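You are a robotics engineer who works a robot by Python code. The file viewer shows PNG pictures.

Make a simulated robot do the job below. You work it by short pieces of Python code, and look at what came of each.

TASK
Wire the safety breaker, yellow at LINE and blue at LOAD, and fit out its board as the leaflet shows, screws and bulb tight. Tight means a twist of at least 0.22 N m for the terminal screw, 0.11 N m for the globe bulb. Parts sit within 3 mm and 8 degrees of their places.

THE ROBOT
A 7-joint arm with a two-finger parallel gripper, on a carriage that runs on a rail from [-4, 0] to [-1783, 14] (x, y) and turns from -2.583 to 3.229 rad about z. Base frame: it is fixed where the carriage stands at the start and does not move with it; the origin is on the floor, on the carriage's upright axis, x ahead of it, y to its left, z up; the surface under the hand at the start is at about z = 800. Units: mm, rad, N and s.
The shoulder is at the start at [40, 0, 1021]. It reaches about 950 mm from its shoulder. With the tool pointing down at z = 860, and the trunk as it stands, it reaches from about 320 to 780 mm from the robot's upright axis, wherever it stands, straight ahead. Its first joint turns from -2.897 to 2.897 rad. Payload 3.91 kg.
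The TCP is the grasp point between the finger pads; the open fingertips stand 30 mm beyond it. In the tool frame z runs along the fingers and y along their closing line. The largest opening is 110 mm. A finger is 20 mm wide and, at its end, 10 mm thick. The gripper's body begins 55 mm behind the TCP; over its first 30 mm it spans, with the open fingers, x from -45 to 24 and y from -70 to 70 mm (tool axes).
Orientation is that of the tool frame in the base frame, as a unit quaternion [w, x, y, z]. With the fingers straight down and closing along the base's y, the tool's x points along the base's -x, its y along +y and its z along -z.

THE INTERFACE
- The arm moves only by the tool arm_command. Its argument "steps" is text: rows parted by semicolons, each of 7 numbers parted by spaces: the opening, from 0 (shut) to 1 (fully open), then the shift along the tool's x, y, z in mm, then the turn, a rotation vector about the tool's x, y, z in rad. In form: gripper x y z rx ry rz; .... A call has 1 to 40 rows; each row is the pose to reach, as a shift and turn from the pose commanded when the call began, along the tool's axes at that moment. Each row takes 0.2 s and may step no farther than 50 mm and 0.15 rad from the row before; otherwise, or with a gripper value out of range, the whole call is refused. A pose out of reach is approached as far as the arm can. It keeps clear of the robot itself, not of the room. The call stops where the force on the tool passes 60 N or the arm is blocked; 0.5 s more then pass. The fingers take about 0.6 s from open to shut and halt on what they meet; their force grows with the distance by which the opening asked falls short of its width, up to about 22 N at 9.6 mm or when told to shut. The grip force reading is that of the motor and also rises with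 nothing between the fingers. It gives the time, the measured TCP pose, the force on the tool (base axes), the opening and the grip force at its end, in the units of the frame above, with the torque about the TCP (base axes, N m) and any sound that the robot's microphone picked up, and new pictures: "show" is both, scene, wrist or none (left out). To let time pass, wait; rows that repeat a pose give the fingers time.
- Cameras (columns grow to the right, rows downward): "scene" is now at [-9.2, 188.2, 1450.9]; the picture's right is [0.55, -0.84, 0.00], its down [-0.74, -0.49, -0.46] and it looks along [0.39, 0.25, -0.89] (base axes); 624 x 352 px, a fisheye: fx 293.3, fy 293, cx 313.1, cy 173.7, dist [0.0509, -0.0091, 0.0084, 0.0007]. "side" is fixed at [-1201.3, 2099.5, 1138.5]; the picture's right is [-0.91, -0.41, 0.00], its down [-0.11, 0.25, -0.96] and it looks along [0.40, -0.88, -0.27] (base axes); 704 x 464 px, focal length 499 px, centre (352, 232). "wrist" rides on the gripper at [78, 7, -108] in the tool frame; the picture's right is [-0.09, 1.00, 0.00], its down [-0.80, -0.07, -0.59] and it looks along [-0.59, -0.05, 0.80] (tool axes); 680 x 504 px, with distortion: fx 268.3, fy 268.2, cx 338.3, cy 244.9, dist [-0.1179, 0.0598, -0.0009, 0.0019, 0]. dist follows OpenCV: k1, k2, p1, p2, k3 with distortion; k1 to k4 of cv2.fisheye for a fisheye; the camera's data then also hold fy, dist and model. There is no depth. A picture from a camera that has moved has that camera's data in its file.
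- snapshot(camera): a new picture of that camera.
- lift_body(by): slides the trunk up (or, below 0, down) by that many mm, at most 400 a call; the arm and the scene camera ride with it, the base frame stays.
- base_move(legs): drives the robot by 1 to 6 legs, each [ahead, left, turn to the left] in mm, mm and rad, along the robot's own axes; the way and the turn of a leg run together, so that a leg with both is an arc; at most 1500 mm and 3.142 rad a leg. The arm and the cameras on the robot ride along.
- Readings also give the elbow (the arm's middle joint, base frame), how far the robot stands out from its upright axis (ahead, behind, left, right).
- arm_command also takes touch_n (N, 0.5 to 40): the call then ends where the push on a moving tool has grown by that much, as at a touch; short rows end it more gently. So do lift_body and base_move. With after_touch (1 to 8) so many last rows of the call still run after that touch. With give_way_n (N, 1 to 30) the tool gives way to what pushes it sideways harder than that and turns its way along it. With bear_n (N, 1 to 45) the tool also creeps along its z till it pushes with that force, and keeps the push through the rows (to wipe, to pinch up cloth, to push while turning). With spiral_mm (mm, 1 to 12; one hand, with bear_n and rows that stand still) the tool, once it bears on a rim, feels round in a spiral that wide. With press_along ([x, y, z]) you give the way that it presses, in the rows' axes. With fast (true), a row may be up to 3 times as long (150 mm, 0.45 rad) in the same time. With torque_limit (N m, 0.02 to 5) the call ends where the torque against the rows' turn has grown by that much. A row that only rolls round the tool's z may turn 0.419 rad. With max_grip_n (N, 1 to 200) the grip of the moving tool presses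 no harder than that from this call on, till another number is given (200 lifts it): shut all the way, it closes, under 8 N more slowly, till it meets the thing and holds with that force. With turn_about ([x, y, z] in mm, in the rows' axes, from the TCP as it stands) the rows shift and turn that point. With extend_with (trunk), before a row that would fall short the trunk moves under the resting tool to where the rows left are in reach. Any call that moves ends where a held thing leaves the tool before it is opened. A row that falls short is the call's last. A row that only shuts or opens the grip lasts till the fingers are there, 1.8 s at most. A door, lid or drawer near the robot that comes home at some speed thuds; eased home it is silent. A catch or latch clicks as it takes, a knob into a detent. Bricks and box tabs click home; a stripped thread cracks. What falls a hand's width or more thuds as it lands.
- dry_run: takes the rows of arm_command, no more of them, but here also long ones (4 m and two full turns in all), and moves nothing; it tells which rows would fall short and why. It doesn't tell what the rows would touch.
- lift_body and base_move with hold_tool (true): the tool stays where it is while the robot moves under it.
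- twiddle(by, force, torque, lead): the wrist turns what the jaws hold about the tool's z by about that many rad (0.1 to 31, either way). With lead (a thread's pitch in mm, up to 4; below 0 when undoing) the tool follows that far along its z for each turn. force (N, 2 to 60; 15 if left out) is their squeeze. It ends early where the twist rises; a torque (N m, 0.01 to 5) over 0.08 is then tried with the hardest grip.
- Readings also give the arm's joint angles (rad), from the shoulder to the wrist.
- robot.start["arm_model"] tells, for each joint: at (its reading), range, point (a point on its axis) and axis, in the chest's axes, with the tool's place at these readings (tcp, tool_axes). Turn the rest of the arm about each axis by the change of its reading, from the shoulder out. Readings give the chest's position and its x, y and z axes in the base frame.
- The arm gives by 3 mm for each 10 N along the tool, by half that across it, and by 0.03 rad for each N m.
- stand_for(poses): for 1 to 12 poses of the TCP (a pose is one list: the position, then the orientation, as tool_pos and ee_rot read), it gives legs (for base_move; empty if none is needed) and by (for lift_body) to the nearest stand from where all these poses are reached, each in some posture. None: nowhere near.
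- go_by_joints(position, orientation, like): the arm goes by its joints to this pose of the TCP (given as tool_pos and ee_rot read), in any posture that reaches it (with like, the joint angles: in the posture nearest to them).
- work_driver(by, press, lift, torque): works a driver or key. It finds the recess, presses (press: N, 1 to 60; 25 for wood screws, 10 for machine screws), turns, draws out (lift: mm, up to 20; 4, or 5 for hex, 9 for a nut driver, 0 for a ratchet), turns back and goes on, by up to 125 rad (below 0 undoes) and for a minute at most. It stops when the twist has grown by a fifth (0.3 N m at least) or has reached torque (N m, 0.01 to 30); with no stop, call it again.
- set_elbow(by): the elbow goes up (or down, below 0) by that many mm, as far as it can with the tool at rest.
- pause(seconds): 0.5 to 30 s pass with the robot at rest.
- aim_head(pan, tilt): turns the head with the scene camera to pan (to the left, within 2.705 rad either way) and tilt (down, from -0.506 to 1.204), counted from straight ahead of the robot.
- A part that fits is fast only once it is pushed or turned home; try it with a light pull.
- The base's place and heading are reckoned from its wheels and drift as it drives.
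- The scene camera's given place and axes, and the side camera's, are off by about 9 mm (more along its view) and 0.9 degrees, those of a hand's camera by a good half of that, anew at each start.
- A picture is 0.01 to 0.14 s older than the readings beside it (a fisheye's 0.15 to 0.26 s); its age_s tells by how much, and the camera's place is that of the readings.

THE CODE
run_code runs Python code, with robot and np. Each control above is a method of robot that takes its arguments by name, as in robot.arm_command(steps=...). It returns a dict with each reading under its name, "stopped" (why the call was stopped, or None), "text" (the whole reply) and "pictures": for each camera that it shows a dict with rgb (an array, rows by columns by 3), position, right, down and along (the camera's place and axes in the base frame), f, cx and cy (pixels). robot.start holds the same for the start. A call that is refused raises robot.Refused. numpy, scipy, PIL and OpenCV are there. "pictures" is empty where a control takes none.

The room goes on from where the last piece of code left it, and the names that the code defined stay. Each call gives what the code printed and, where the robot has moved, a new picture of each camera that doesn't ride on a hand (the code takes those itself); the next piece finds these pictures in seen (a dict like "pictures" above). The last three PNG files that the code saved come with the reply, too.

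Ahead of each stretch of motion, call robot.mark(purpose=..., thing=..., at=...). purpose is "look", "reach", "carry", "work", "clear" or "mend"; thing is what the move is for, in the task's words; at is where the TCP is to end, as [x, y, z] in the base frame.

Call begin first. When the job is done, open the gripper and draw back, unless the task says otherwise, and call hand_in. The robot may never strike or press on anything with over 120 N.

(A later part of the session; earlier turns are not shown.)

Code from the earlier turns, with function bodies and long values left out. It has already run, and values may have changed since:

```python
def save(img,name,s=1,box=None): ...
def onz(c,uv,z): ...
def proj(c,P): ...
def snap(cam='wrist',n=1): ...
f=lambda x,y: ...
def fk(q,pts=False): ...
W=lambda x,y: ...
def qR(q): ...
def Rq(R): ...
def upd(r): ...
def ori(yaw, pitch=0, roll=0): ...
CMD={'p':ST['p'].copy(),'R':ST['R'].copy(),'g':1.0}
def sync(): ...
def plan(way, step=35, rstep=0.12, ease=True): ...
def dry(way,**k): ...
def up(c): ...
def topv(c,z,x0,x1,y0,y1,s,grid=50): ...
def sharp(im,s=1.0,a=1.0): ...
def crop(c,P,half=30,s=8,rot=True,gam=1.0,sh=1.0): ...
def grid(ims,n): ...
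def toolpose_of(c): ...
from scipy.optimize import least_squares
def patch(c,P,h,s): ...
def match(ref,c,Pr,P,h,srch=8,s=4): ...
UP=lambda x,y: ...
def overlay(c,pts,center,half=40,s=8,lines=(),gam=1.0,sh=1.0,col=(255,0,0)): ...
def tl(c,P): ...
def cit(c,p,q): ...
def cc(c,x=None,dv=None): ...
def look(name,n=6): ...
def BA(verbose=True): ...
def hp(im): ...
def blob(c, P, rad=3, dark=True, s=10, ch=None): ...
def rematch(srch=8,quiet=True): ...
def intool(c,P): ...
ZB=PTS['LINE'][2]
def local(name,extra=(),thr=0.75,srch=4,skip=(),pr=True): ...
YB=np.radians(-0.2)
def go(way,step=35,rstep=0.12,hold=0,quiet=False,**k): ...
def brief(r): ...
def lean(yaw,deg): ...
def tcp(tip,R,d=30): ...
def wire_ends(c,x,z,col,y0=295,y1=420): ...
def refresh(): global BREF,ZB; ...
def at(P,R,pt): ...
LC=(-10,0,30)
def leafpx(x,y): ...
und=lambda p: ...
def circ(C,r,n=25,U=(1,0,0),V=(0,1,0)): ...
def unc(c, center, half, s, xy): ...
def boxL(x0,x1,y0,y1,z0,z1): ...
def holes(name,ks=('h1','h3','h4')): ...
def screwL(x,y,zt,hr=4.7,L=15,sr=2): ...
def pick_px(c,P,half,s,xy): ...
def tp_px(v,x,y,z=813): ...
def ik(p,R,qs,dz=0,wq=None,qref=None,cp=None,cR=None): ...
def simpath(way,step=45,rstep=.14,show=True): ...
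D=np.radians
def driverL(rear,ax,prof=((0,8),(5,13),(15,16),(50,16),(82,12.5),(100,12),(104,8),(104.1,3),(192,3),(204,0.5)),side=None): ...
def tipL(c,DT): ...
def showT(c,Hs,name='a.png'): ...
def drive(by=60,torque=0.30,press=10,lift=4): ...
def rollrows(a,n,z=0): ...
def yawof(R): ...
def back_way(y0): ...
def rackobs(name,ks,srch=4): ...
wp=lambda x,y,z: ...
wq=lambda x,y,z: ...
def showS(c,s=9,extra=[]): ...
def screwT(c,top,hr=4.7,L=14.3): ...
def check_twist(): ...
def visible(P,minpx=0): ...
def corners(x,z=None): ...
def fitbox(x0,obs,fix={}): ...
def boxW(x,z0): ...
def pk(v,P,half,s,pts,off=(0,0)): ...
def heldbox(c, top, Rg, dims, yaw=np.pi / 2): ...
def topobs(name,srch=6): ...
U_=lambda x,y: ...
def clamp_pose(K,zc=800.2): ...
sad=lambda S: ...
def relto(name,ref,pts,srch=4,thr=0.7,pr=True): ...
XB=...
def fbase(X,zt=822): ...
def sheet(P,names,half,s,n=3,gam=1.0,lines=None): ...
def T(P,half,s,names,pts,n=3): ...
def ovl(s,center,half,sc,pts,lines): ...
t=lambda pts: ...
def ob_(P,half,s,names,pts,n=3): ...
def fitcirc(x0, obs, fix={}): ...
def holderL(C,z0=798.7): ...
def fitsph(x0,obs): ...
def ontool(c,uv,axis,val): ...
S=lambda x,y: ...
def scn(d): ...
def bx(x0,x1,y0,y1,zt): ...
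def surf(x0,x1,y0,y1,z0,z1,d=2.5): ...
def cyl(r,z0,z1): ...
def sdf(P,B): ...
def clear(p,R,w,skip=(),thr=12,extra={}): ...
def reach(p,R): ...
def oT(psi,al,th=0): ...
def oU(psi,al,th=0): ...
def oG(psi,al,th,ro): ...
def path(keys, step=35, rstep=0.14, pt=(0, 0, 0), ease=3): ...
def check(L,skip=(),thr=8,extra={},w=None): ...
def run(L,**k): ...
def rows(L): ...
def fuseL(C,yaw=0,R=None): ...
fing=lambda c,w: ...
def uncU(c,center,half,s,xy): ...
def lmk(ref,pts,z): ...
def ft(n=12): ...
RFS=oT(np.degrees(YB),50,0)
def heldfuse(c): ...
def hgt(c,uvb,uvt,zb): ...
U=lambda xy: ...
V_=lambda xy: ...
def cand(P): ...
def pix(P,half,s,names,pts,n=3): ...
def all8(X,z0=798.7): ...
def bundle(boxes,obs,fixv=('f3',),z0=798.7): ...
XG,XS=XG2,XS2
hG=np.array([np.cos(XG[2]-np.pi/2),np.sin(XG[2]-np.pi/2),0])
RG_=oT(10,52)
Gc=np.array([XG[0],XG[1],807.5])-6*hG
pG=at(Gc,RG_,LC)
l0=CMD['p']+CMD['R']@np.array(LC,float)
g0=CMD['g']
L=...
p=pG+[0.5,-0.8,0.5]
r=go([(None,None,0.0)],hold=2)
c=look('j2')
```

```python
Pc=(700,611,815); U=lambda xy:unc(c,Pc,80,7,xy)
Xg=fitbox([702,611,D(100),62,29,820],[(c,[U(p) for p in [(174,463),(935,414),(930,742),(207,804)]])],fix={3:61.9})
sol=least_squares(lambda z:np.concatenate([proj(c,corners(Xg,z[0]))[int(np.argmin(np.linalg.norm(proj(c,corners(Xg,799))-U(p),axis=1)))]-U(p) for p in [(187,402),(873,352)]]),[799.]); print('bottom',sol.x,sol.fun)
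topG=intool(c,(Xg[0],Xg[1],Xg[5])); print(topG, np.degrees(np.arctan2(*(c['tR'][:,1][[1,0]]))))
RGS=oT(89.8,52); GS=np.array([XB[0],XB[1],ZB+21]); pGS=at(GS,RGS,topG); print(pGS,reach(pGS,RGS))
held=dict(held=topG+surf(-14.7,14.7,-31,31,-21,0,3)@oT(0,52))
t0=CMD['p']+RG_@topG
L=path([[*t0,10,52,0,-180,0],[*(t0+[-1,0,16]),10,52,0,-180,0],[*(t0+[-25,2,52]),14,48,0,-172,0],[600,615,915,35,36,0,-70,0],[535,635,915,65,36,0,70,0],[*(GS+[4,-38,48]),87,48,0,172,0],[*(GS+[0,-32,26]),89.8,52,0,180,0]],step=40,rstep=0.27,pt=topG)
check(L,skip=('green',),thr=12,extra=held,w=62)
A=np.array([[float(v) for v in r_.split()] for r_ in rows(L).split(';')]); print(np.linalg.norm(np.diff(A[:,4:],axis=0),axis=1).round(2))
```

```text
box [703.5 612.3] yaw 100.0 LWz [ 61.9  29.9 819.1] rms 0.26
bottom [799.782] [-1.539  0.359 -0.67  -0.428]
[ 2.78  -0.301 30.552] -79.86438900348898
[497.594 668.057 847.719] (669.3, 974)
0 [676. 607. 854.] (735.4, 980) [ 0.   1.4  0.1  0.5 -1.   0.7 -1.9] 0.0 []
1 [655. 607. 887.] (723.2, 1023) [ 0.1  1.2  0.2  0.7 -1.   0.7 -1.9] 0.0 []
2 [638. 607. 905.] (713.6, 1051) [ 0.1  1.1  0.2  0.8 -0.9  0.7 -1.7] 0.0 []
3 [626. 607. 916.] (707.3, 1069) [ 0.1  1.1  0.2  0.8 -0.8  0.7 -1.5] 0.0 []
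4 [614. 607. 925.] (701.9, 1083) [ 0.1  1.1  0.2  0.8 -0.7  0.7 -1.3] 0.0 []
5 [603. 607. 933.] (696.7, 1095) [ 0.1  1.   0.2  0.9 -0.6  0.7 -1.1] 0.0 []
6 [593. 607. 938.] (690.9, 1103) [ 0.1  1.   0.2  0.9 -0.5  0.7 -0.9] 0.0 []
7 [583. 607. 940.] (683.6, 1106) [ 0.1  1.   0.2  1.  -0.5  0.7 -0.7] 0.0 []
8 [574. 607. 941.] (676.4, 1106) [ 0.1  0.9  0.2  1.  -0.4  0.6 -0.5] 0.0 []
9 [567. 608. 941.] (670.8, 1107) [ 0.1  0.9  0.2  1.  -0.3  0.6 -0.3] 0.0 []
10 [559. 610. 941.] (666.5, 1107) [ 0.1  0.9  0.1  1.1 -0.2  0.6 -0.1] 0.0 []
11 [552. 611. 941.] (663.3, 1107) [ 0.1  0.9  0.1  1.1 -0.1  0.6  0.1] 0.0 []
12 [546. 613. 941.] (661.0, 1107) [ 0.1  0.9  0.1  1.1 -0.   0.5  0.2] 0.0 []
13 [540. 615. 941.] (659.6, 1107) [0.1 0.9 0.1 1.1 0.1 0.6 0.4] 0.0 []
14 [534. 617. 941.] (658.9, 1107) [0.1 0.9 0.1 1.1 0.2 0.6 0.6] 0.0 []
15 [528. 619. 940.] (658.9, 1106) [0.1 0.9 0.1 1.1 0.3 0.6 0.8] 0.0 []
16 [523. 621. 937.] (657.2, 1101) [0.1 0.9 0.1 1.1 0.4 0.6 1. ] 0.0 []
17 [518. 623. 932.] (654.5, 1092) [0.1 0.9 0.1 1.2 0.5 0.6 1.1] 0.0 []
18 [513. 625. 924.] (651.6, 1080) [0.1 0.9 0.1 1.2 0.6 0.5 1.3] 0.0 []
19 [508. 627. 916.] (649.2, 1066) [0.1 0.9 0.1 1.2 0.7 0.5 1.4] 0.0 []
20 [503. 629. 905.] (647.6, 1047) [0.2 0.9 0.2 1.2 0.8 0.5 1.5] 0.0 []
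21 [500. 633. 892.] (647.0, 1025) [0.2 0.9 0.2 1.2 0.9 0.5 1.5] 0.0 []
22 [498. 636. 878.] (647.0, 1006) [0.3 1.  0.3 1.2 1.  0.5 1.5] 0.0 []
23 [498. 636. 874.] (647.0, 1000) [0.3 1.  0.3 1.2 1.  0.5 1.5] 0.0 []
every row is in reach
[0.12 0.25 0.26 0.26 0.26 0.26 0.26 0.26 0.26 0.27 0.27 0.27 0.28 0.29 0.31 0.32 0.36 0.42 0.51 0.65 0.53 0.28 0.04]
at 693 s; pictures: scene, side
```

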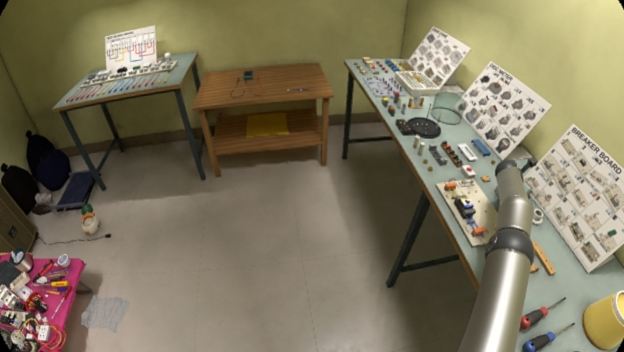

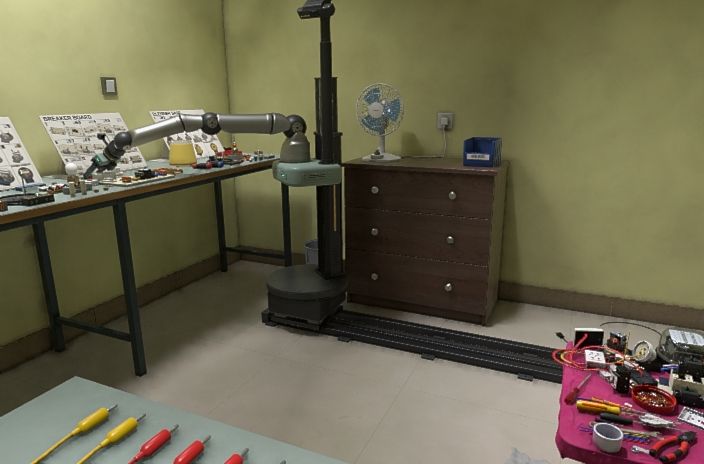

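```python
GS[2]=ZB+20; pGS=at(GS,RGS,topG)
L=path([[*t0,10,52,0,-180,0],[*(t0+[-1,0,16]),10,52,0,-180,0],[*(t0+[-25,2,52]),14,48,0,-172,0],[600,612,912,35,36,0,-70,0],[535,622,910,65,36,0,70,0],[*(GS+[4,-54,46]),87,48,0,172,0],[*(GS+[0,-45,25]),89.8,52,0,180,0]],step=40,rstep=0.27,pt=topG)
robot.mark(purpose="carry",thing="green fuse cover",at=[float(v) for v in pGS])
r=run([(CMD['p']+[0,0,4],RG_,0.0)]+L[:16],fast=True)
assert not r['stopped']
r=run(L[16:]+[L[-1]],fast=True)
c=look('k1'); print(c['tp']-CMD['p'], tl(c,topG))
save(c['rgb'],'a.png',2)
heldG=lambda c:heldbox(c,topG,oT(0,52),(61.9,29.9,20))
save(np.rot90(overlay(c,[],GS+[0,-15,0],90,6,heldG(c)+fbase(XB,823)),2),'b.png')
```

```text
t 697.2 p [528.8, 608.0, 935.8] F [0.2, -0.6, -0.3] T [-0.01, -0.02, 0.01] w 61.6 ff 21.8 q [0.12 0.85 0.13 1.16 0.23 0.56 0.79] chz 998.1
  err [0.484 2.144 0.871] [-0.002  0.004  0.004]
t 699.1 p [496.5, 624.2, 872.6] F [0.4, -0.1, -0.4] T [0.03, 0.01, 0.0] w 61.6 ff 22.3 q [0.3  0.97 0.34 1.28 0.95 0.49 1.47] chz 998.1
  err [-1.094  1.143  0.881] [-0.005  0.001 -0.001]
[-0.556  0.323  1.904] [496.841 649.077 856.864]
at 699 s; pictures: scene, side, a.png, b.png
```

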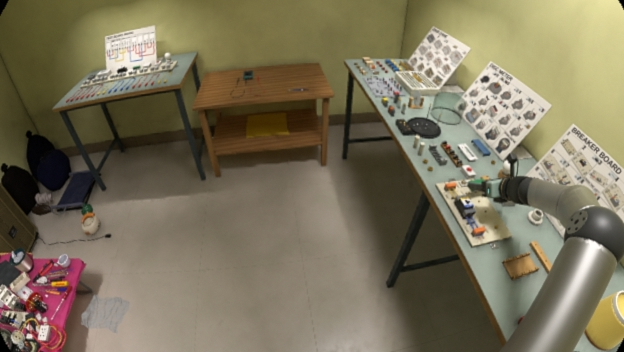

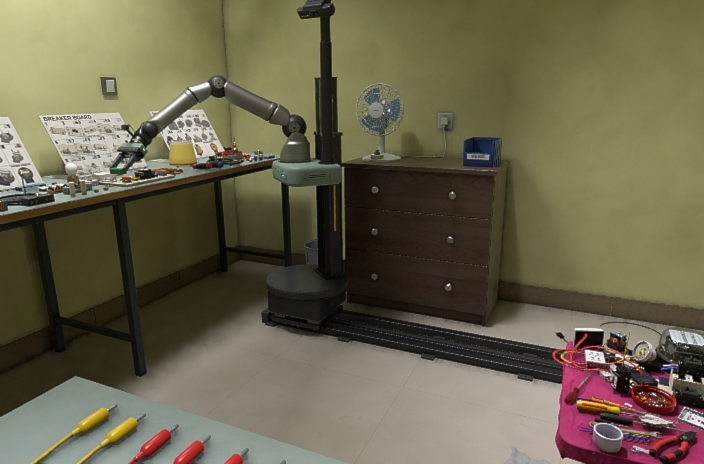

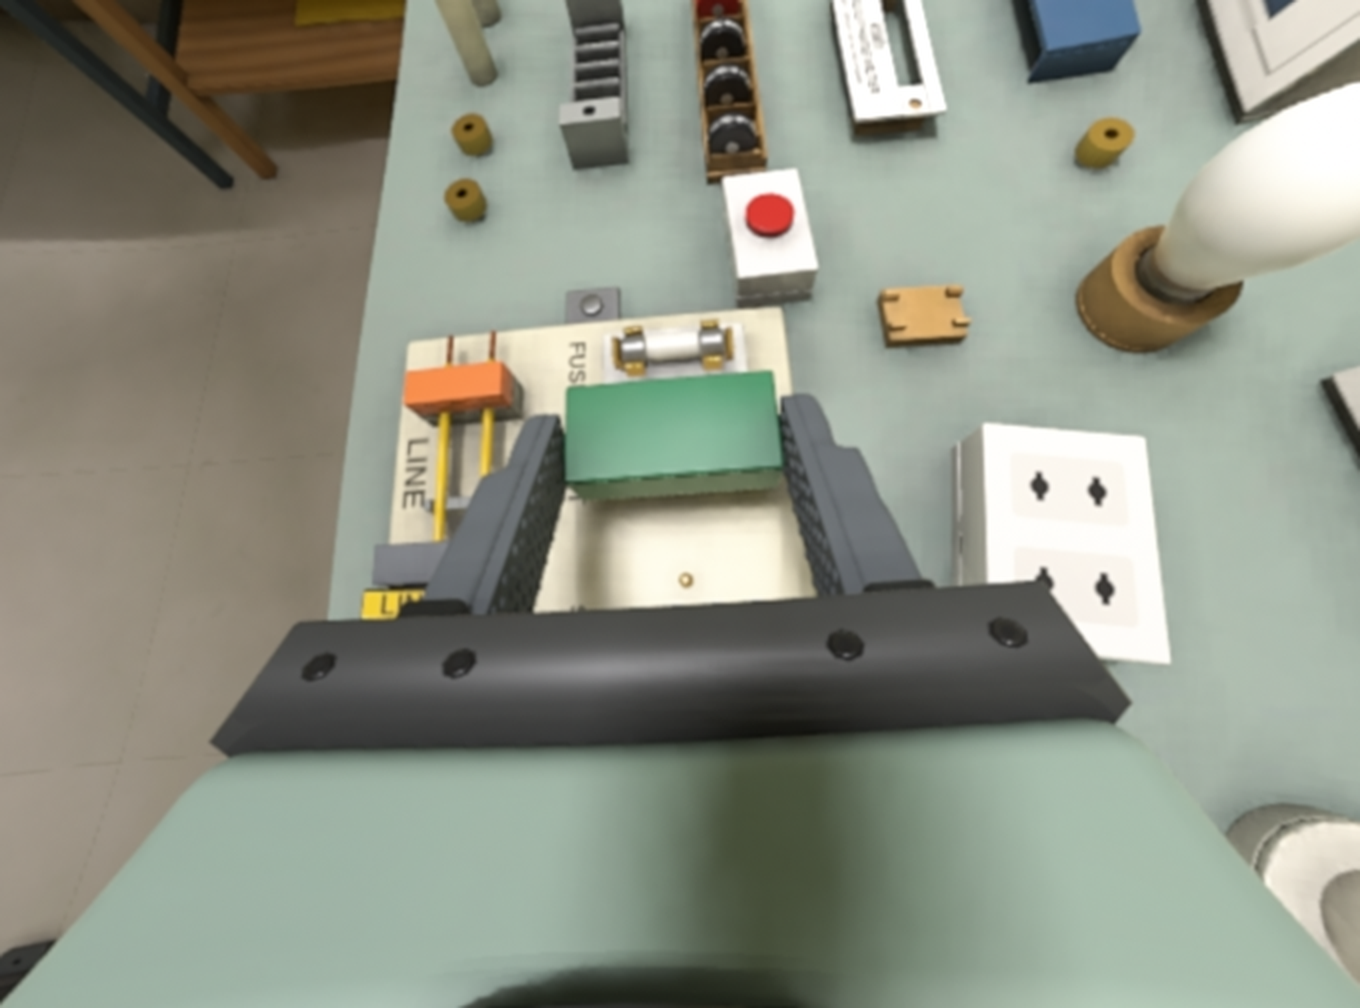

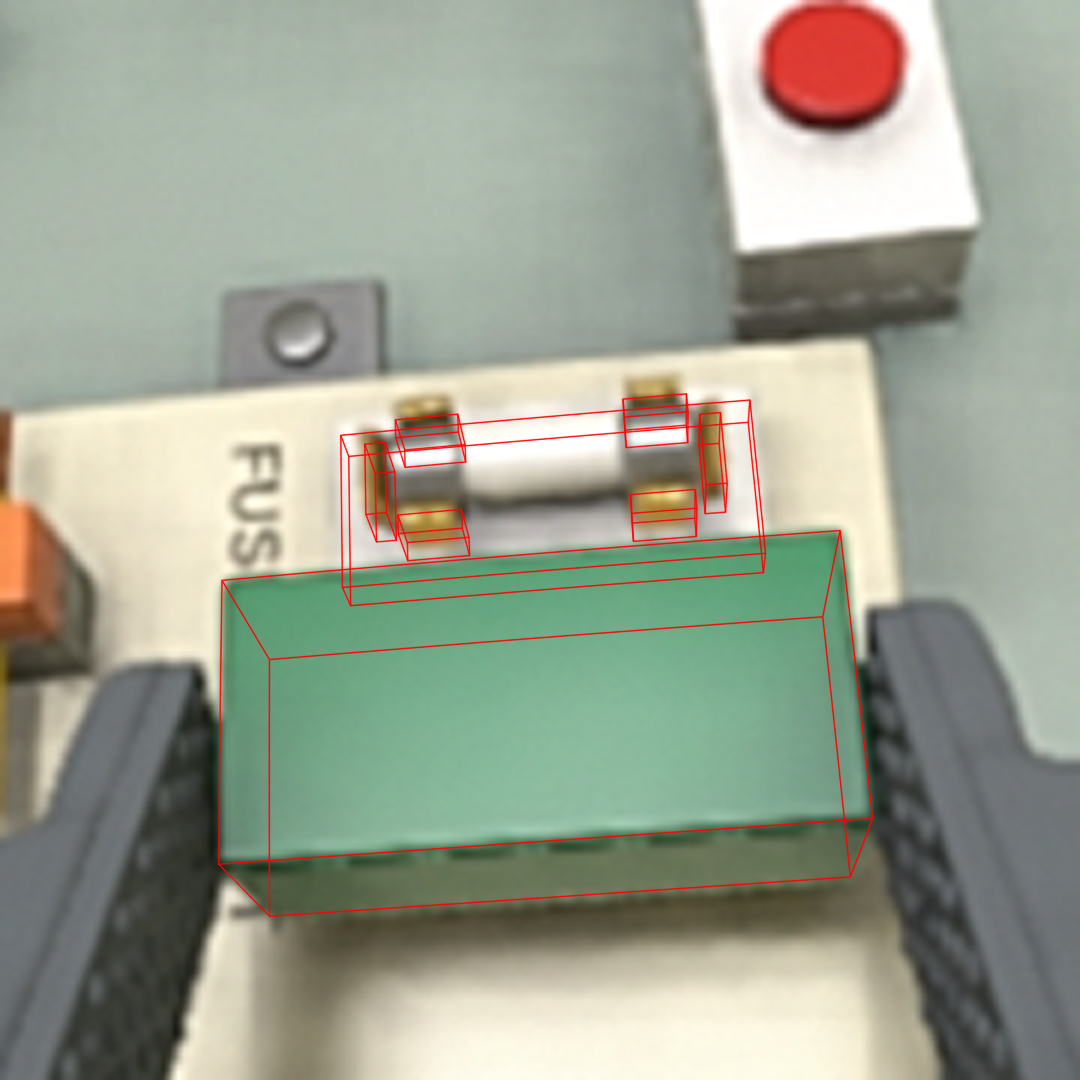

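```python
LMF=[(457.2,698,ZB,6),(382.6,716,ZB,6),(540.5,714.5,ZB,5),(498,607,813,5),(461,727,801,9),(391.4,655.9,ZB,11),(601,710,805.5,16),(540,749.7,823,13)]
c=relto('k1','f3',LMF,srch=5); print(tl(c,topG))
save(np.rot90(overlay(c,[],GS+[0,-5,-10],50,9,fbase(XB,823)+fuseL((XB[0],XB[1],820),YB)),2),'a.png')
```

```text
k1 dv [-0.    -0.001 -0.    -0.176 -1.001 -0.958] {0: (0.4, 0.96), 1: (0.3, 0.99), 2: (0.2, 0.94), 3: (0.7, 0.83), 7: (0.2, 0.83)} tp [496.861 622.379 872.664] tp-cmd [-0.733 -0.678  0.946]
[496.681 648.069 855.894]
at 699 s; pictures: a.png
```

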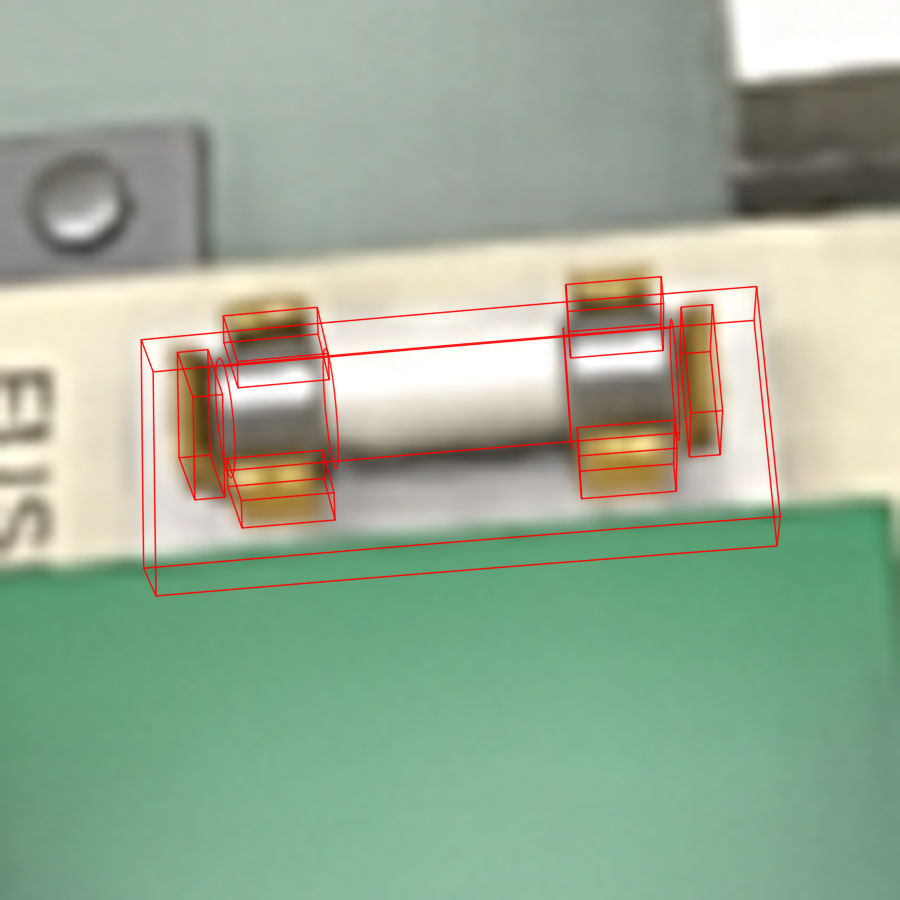

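```python
GS[:2]=[497.35,694.2]; pe=CMD['p']+GS-tl(c,topG)
r=go([(pe+[0,-18,23],RGS,None),(pe+[0,-3,21],RGS,None),(pe+[0,0,18.5],RGS,None),(pe+[0,0,18],RGS,None)])
LMK1=lmk('k1',[((409,341),6),((413,470),11)],ZB)+lmk('k1',[((591,305),8)],801)+lmk('k1',[((924,312),17)],805.5)+lmk('k1',[((770,214),13)],823)+lmk('k1',[((461,193),7),((470,127),7)],808)+lmk('k1',[((1040,486),7),((1097,491),7)],825.3)
c=look('k2'); c=relto('k2','k1',LMK1); print(tl(c,topG),GS)
save(np.rot90(overlay(c,[],GS+[0,0,0],90,6,heldG(c)+fbase(XB,823)),2),'b.png')
```

```text
t 700.1 p [497.4, 668.8, 865.6] F [0.4, 0.3, 0.8] T [0.02, 0.03, 0.02] w 61.6 ff 21.8 q [0.19 1.06 0.26 1.09 0.9  0.52 1.6 ] chz 998.1
  err [-0.863 -0.388  1.676] [-0.009 -0.001 -0.   ]
k2 dv [ 0.001  0.001 -0.001 -0.939 -0.987 -0.979] {0: (0.1, 0.99), 1: (0.1, 0.71), 3: (0.2, 0.89), 4: (0.2, 0.99), 5: (0.2, 0.99), 6: (0.0, 0.99), 7: (0.4, 0.77), 8: (0.3, 1.0)} tp [498.642 668.374 864.674] tp-cmd [ 0.378 -0.814  0.75 ]
[498.462 694.055 847.89 ] [497.35  694.2   830.099]
at 700 s; pictures: scene, side, b.png
```

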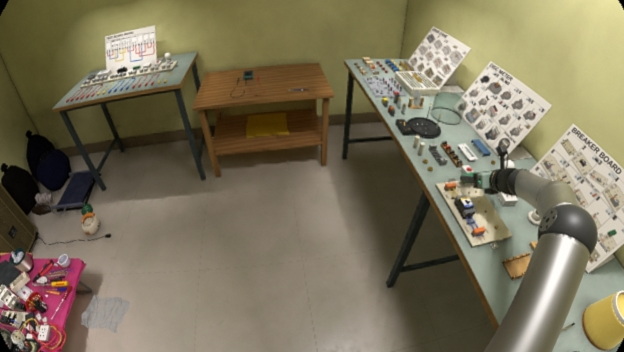

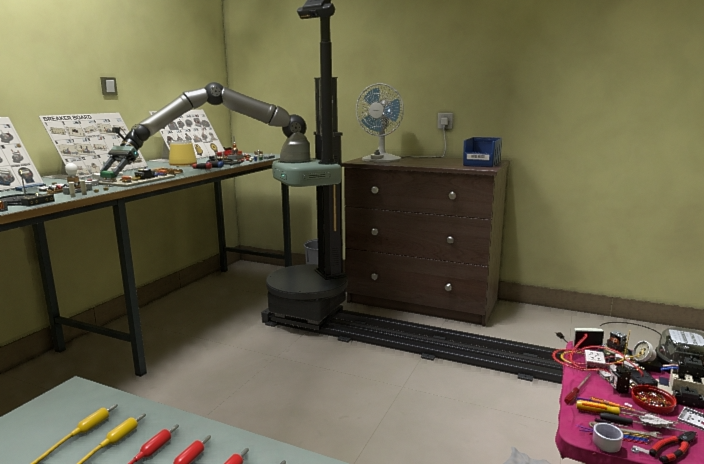

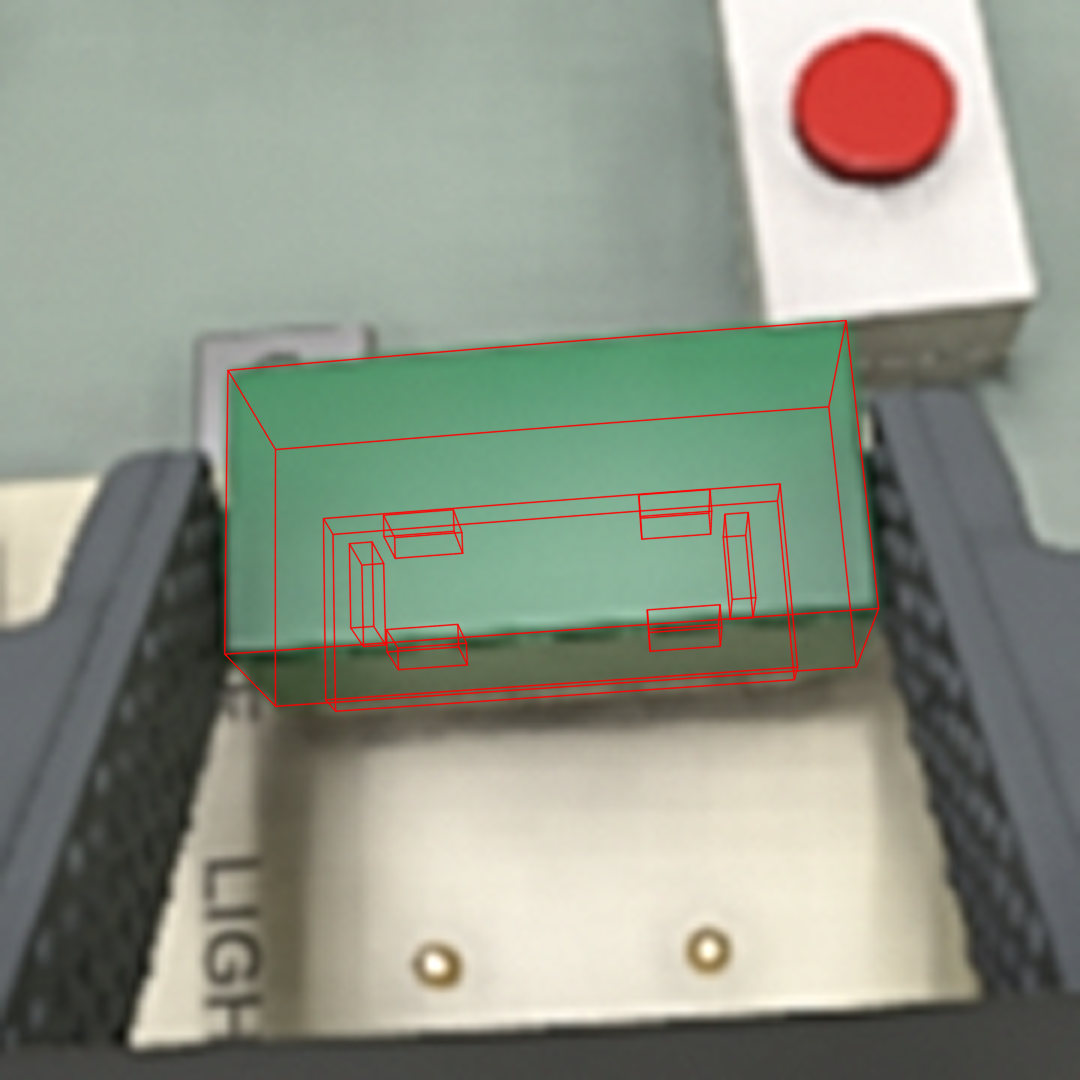

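```python
pe=CMD['p']+GS-tl(c,topG)
robot.mark(purpose="work",thing="green fuse cover",at=[float(v) for v in pe])
r=go([(pe+[0,0,z],RGS,None) for z in (15,11,8.5,7.5)],touch_n=4)
LMK2=LMK1[:1]+LMK1[3:]+[(*onz(c,proj(c,blob(c,(x_,651.5,815),4,dark=True,ch=(0,0,1))),815)[:2],815,5) for x_ in (483,513)]
c=look('k3'); c=relto('k3','k2',LMK2); print(tl(c,topG),GS,tl(c,topG+np.array([0,0,-20])@oT(0,52)))
save(np.rot90(overlay(c,[],GS+[0,0,0],90,6,heldG(c)+fbase(XB,823)),2),'b.png')
```

```text
t 701.2 p [496.3, 670.4, 854.6] F [-1.0, 0.6, 0.5] T [0.0, 0.01, 0.0] w 61.6 ff 22.3 q [0.2  1.08 0.28 1.1  0.91 0.51 1.58] chz 998.1
  err [-0.852  1.068  0.967] [-0.005 -0.002 -0.002]
k3 dv [ 0.     0.001 -0.    -0.366 -0.749 -0.341] {0: (0.2, 0.99), 1: (0.1, 0.98), 2: (0.1, 1.0), 3: (0.0, 1.0), 4: (0.1, 1.0), 6: (0.1, 1.0), 7: (0.1, 0.99), 8: (0.1, 0.99)} tp [496.771 668.978 854.528] tp-cmd [-0.381 -0.354  0.895]
[496.578 694.659 837.743] [497.35  694.2   830.099] [496.579 694.53  817.744]
at 701 s; pictures: scene, side, b.png
```

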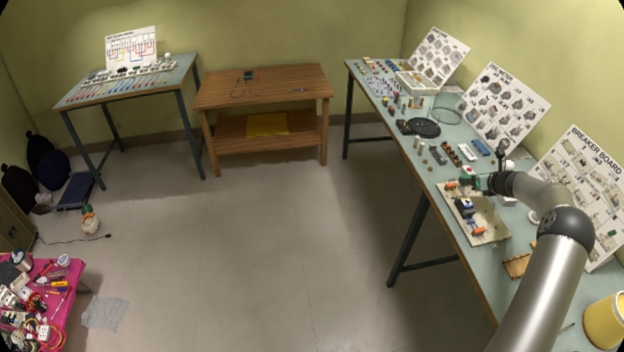

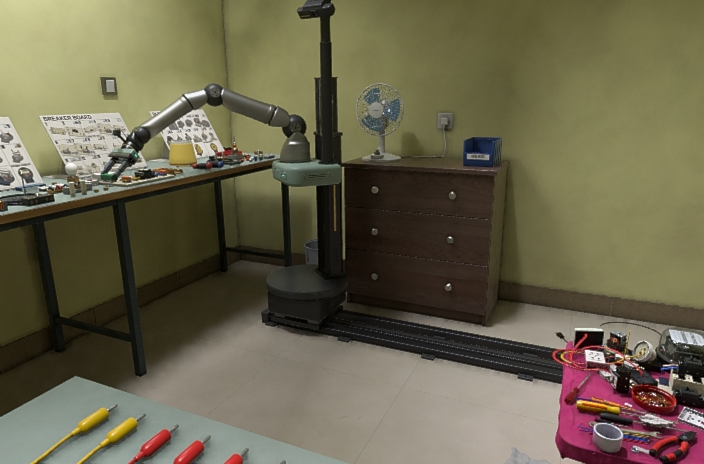

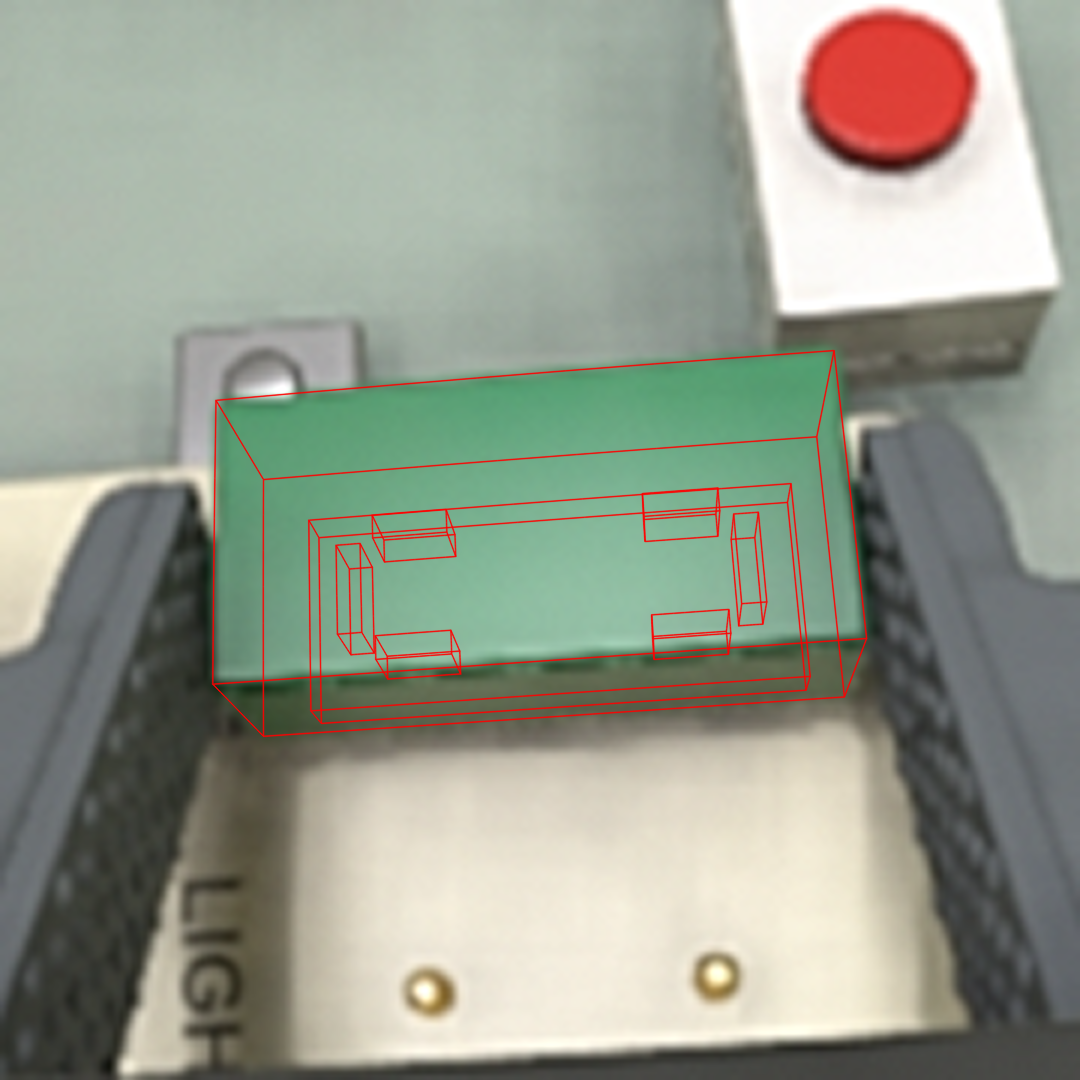

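```python
pe=CMD['p']+(GS-tl(c,topG))*[0.9,0.8,1]
r=go([(pe+[0,0,z],RGS,None) for z in (7,5.5,4,2.5,1,-0.5,-2,-3.5)],touch_n=7)
c=look('k4'); c=relto('k4','k2',LMK2); print(tl(c,topG),GS,CMD['p']-pe)
save(np.rot90(overlay(c,[],GS+[0,0,0],90,6,heldG(c)),2),'b.png')
```

```text
t 703.1 p [497.5, 669.4, 846.7] F [-0.3, 0.6, 6.6] T [0.12, 0.17, 0.03] w 61.6 ff 22.1 q [0.21 1.1  0.29 1.09 0.92 0.51 1.56] chz 998.2
  err [-0.346  0.435  4.211] [0.    0.007 0.002]
k4 dv [-0.     0.001  0.    -0.306 -1.196 -0.52 ] {0: (0.3, 1.0), 1: (0.1, 0.98), 2: (0.1, 0.99), 3: (0.1, 1.0), 4: (0.1, 1.0), 5: (0.0, 0.77), 6: (0.1, 1.0), 7: (0.0, 0.97), 8: (0.2, 0.97)} tp [497.898 668.688 846.746] tp-cmd [ 0.052 -0.277  4.256]
[497.528 694.472 830.123] [497.35  694.2   830.099] [ 0.   0.  -3.5]
at 703 s; pictures: scene, side, b.png
```

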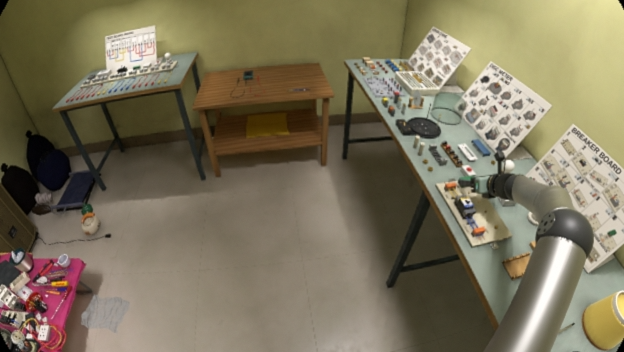

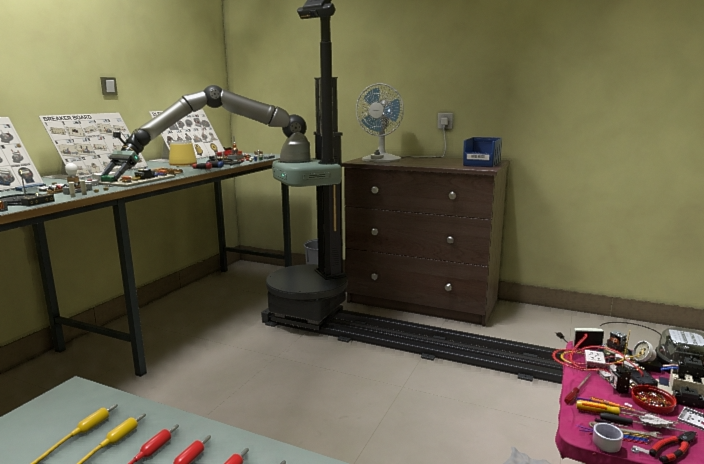

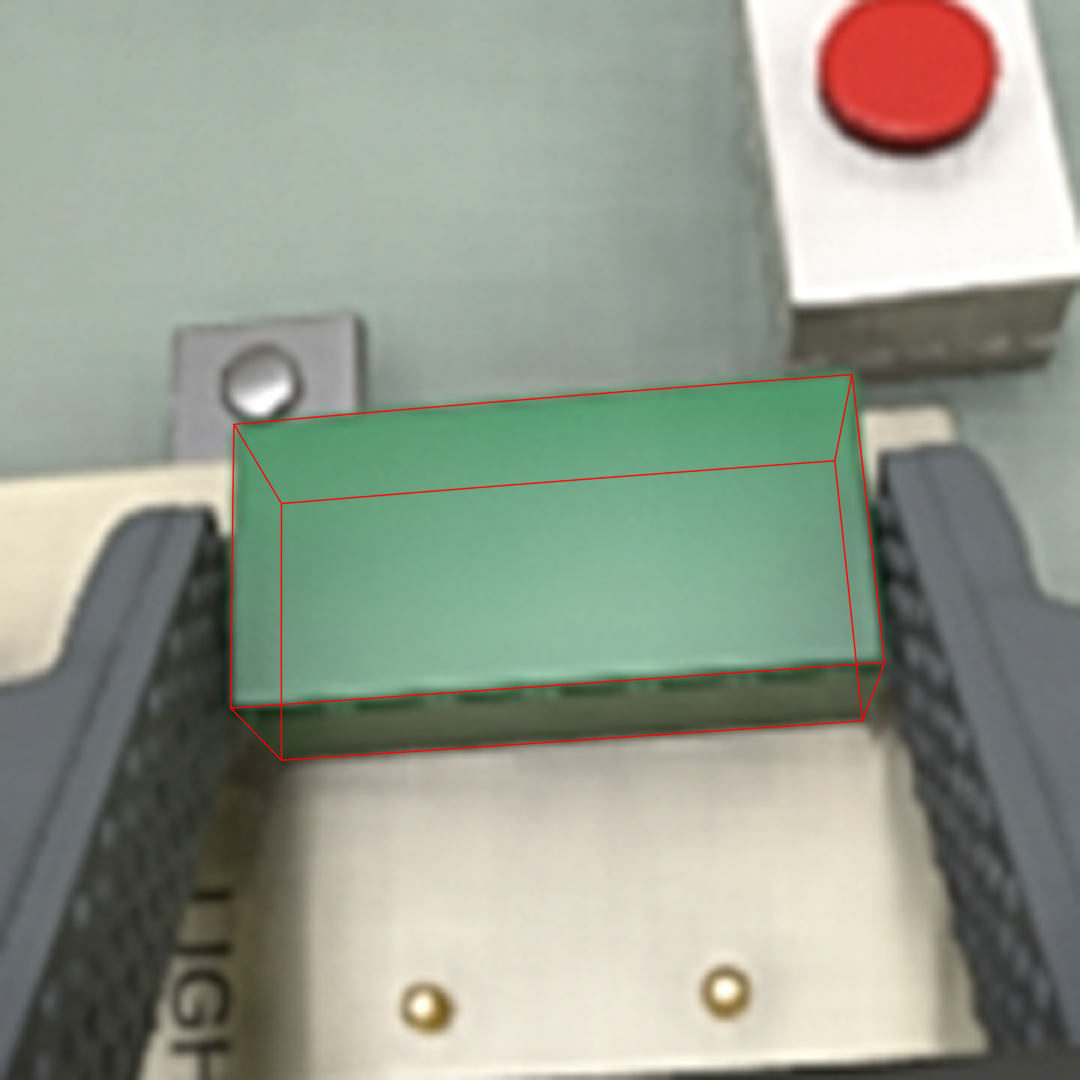

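```python
r=go([(pe+[0,0,z],RGS,None) for z in (-5.5,-7.5,-8.5)],hold=2)
c=look('k5'); c=relto('k5','k2',LMK2); print(tl(c,topG),GS,CMD['p']-pe)
print([tl(c,topG+np.array([0,s_*31,-20])@oT(0,52)).round(1) for s_ in (-1,1)])
save(np.rot90(overlay(c,[],GS+[0,0,0],90,6,heldG(c)),2),'b.png')
```

```text
t 704.2 p [497.4, 669.2, 846.6] F [-3.7, -1.2, 15.6] T [0.07, 0.24, 0.01] w 61.6 ff 22.3 q [0.21 1.1  0.29 1.09 0.92 0.51 1.55] chz 998.9
  > mean force: [-3.35, -0.4, 16.21]
  > heard: snap
  err [-0.446  0.235  9.111] [0.006 0.007 0.002]
k5 dv [-0.     0.001  0.001  0.161 -0.497 -0.715] {0: (0.2, 1.0), 1: (0.1, 0.98), 2: (0.1, 0.99), 3: (0.1, 1.0), 4: (0.1, 1.0), 5: (0.0, 0.77), 6: (0.1, 1.0), 7: (0.0, 0.97), 8: (0.2, 0.98)} tp [497.794 668.506 846.638] tp-cmd [-0.052 -0.459  9.149]
[497.417 694.372 830.143] [497.35  694.2   830.099] [ 0.   0.  -8.5]
[array([528.3, 694.4, 809.9]), array([466.3, 694.5, 810.4])]
at 704 s; pictures: scene, side, b.png
```

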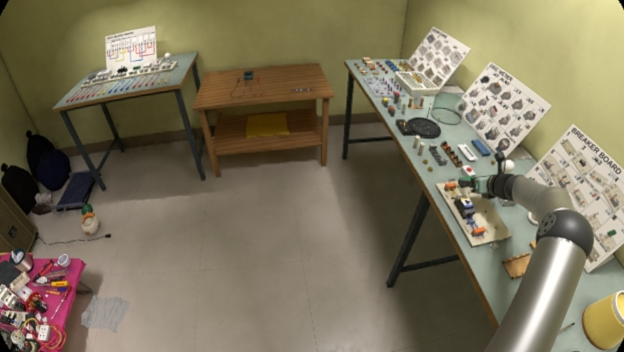

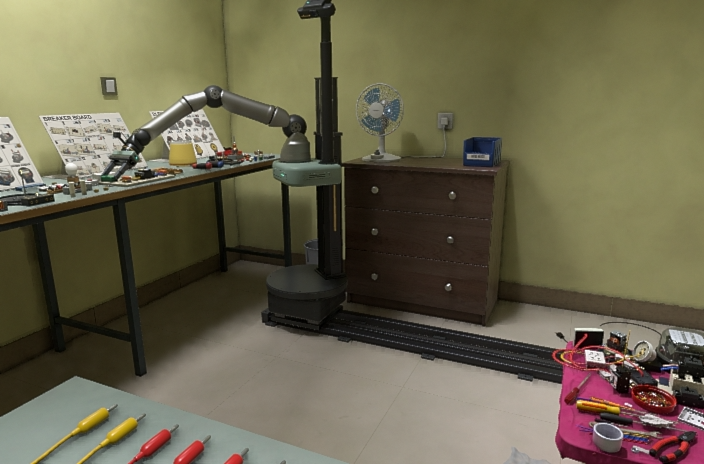

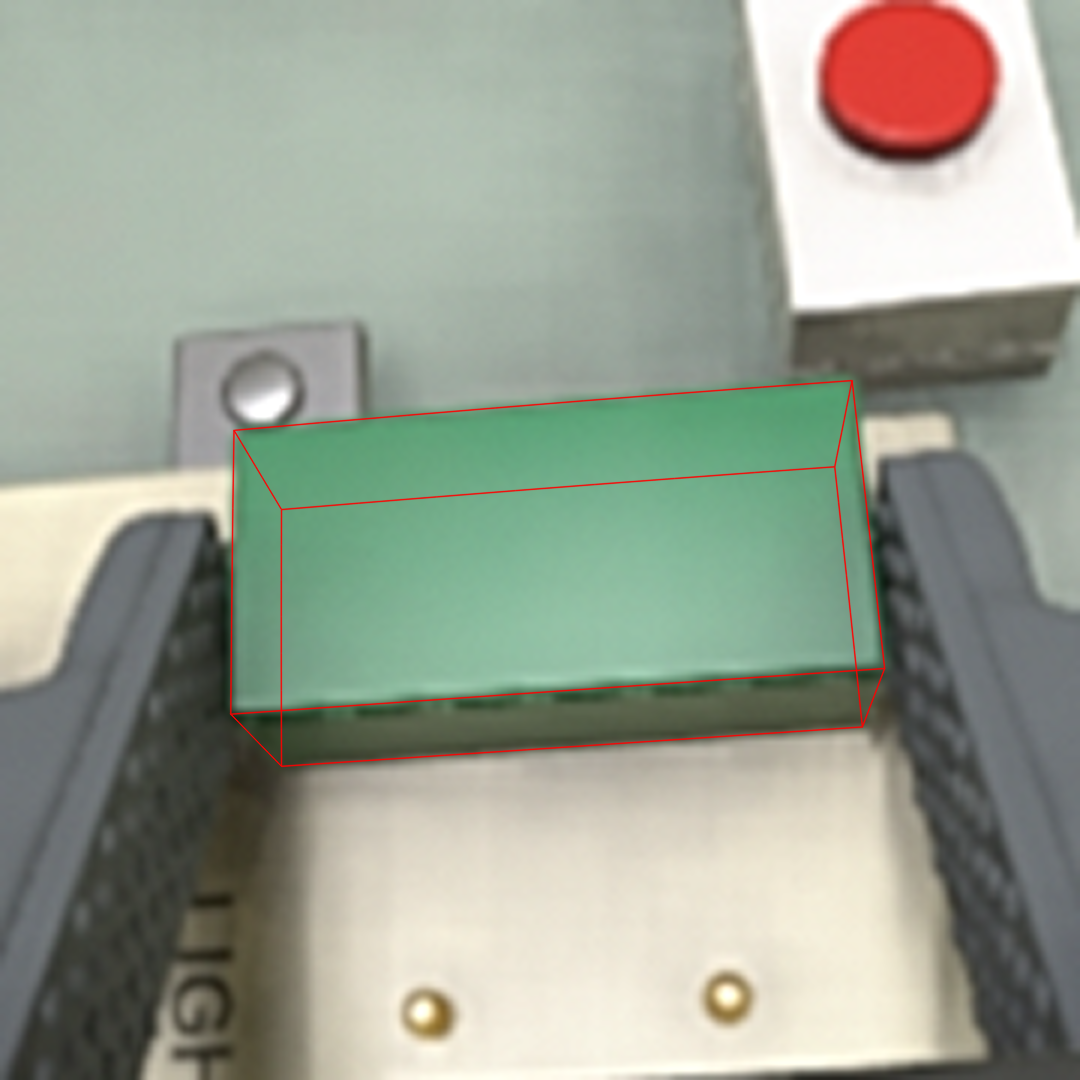

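```python
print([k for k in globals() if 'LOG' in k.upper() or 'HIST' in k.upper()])
peG=pe.copy()
robot.mark(purpose="mend",thing="fuse",at=[float(v) for v in peG+[30,6,15]])
r=go([(peG+[0,0,z],RGS,None) for z in (-2,1,2.2)],hold=2)
c=look('k6'); c=relto('k6','k2',LMK2); print(tl(c,topG))
```

```text
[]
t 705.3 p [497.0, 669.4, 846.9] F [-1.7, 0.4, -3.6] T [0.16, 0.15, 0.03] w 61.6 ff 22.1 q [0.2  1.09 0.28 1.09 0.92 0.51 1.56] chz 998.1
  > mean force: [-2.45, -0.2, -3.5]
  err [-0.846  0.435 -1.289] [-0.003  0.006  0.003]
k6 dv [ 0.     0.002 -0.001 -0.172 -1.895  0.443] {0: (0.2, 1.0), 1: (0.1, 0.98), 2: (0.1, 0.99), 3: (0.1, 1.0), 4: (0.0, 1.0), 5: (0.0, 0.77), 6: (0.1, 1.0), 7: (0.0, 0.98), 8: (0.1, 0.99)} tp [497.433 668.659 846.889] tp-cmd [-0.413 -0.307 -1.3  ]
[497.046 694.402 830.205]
at 705 s; pictures: scene, side
```

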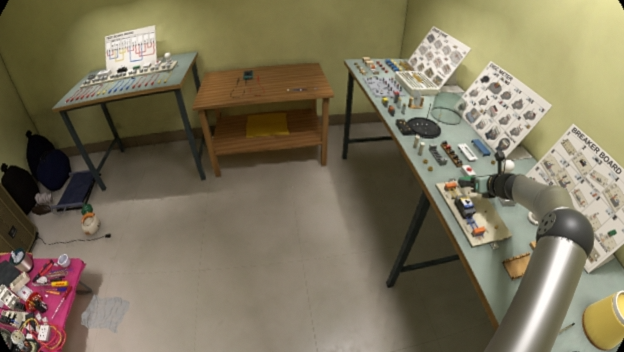

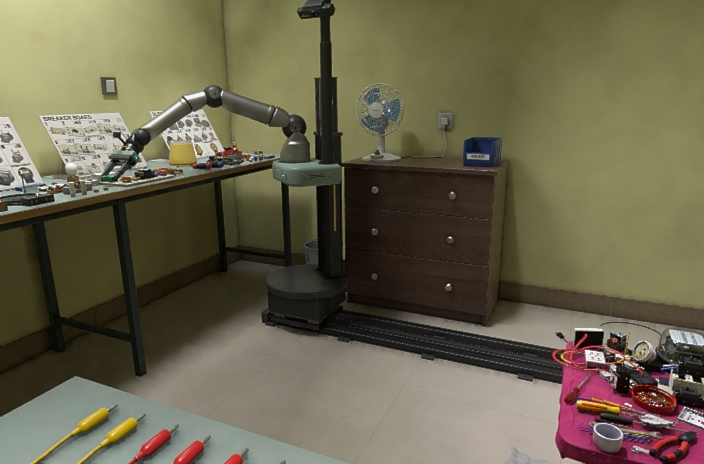

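```python
r=go([(peG+[0,0,z],RGS,None) for z in (3.5,5,6.5,8)],hold=1)
c=look('k7'); c=relto('k7','k2',LMK2); print(tl(c,topG))
save(np.rot90(overlay(c,[],GS+[0,0,0],90,6,heldG(c)),2),'b.png')
```

```text
t 706.6 p [498.1, 669.1, 855.2] F [0.2, -1.1, 0.1] T [-0.04, -0.03, 0.04] w 61.6 ff 21.6 q [0.2  1.08 0.27 1.09 0.91 0.52 1.58] chz 998.2
  > heard: pop
  err [0.254 0.135 1.211] [-0.003  0.001  0.001]
k7 dv [-0.     0.002 -0.001  0.081 -0.917  0.031] {0: (0.3, 1.0), 1: (0.1, 0.98), 2: (0.1, 1.0), 3: (0.0, 1.0), 4: (0.1, 1.0), 6: (0.1, 1.0), 7: (0.1, 0.99), 8: (0.3, 0.98)} tp [498.566 668.154 855.334] tp-cmd [ 0.72  -0.811  1.345]
[498.319 693.885 838.628]
at 707 s; pictures: scene, side, b.png
```

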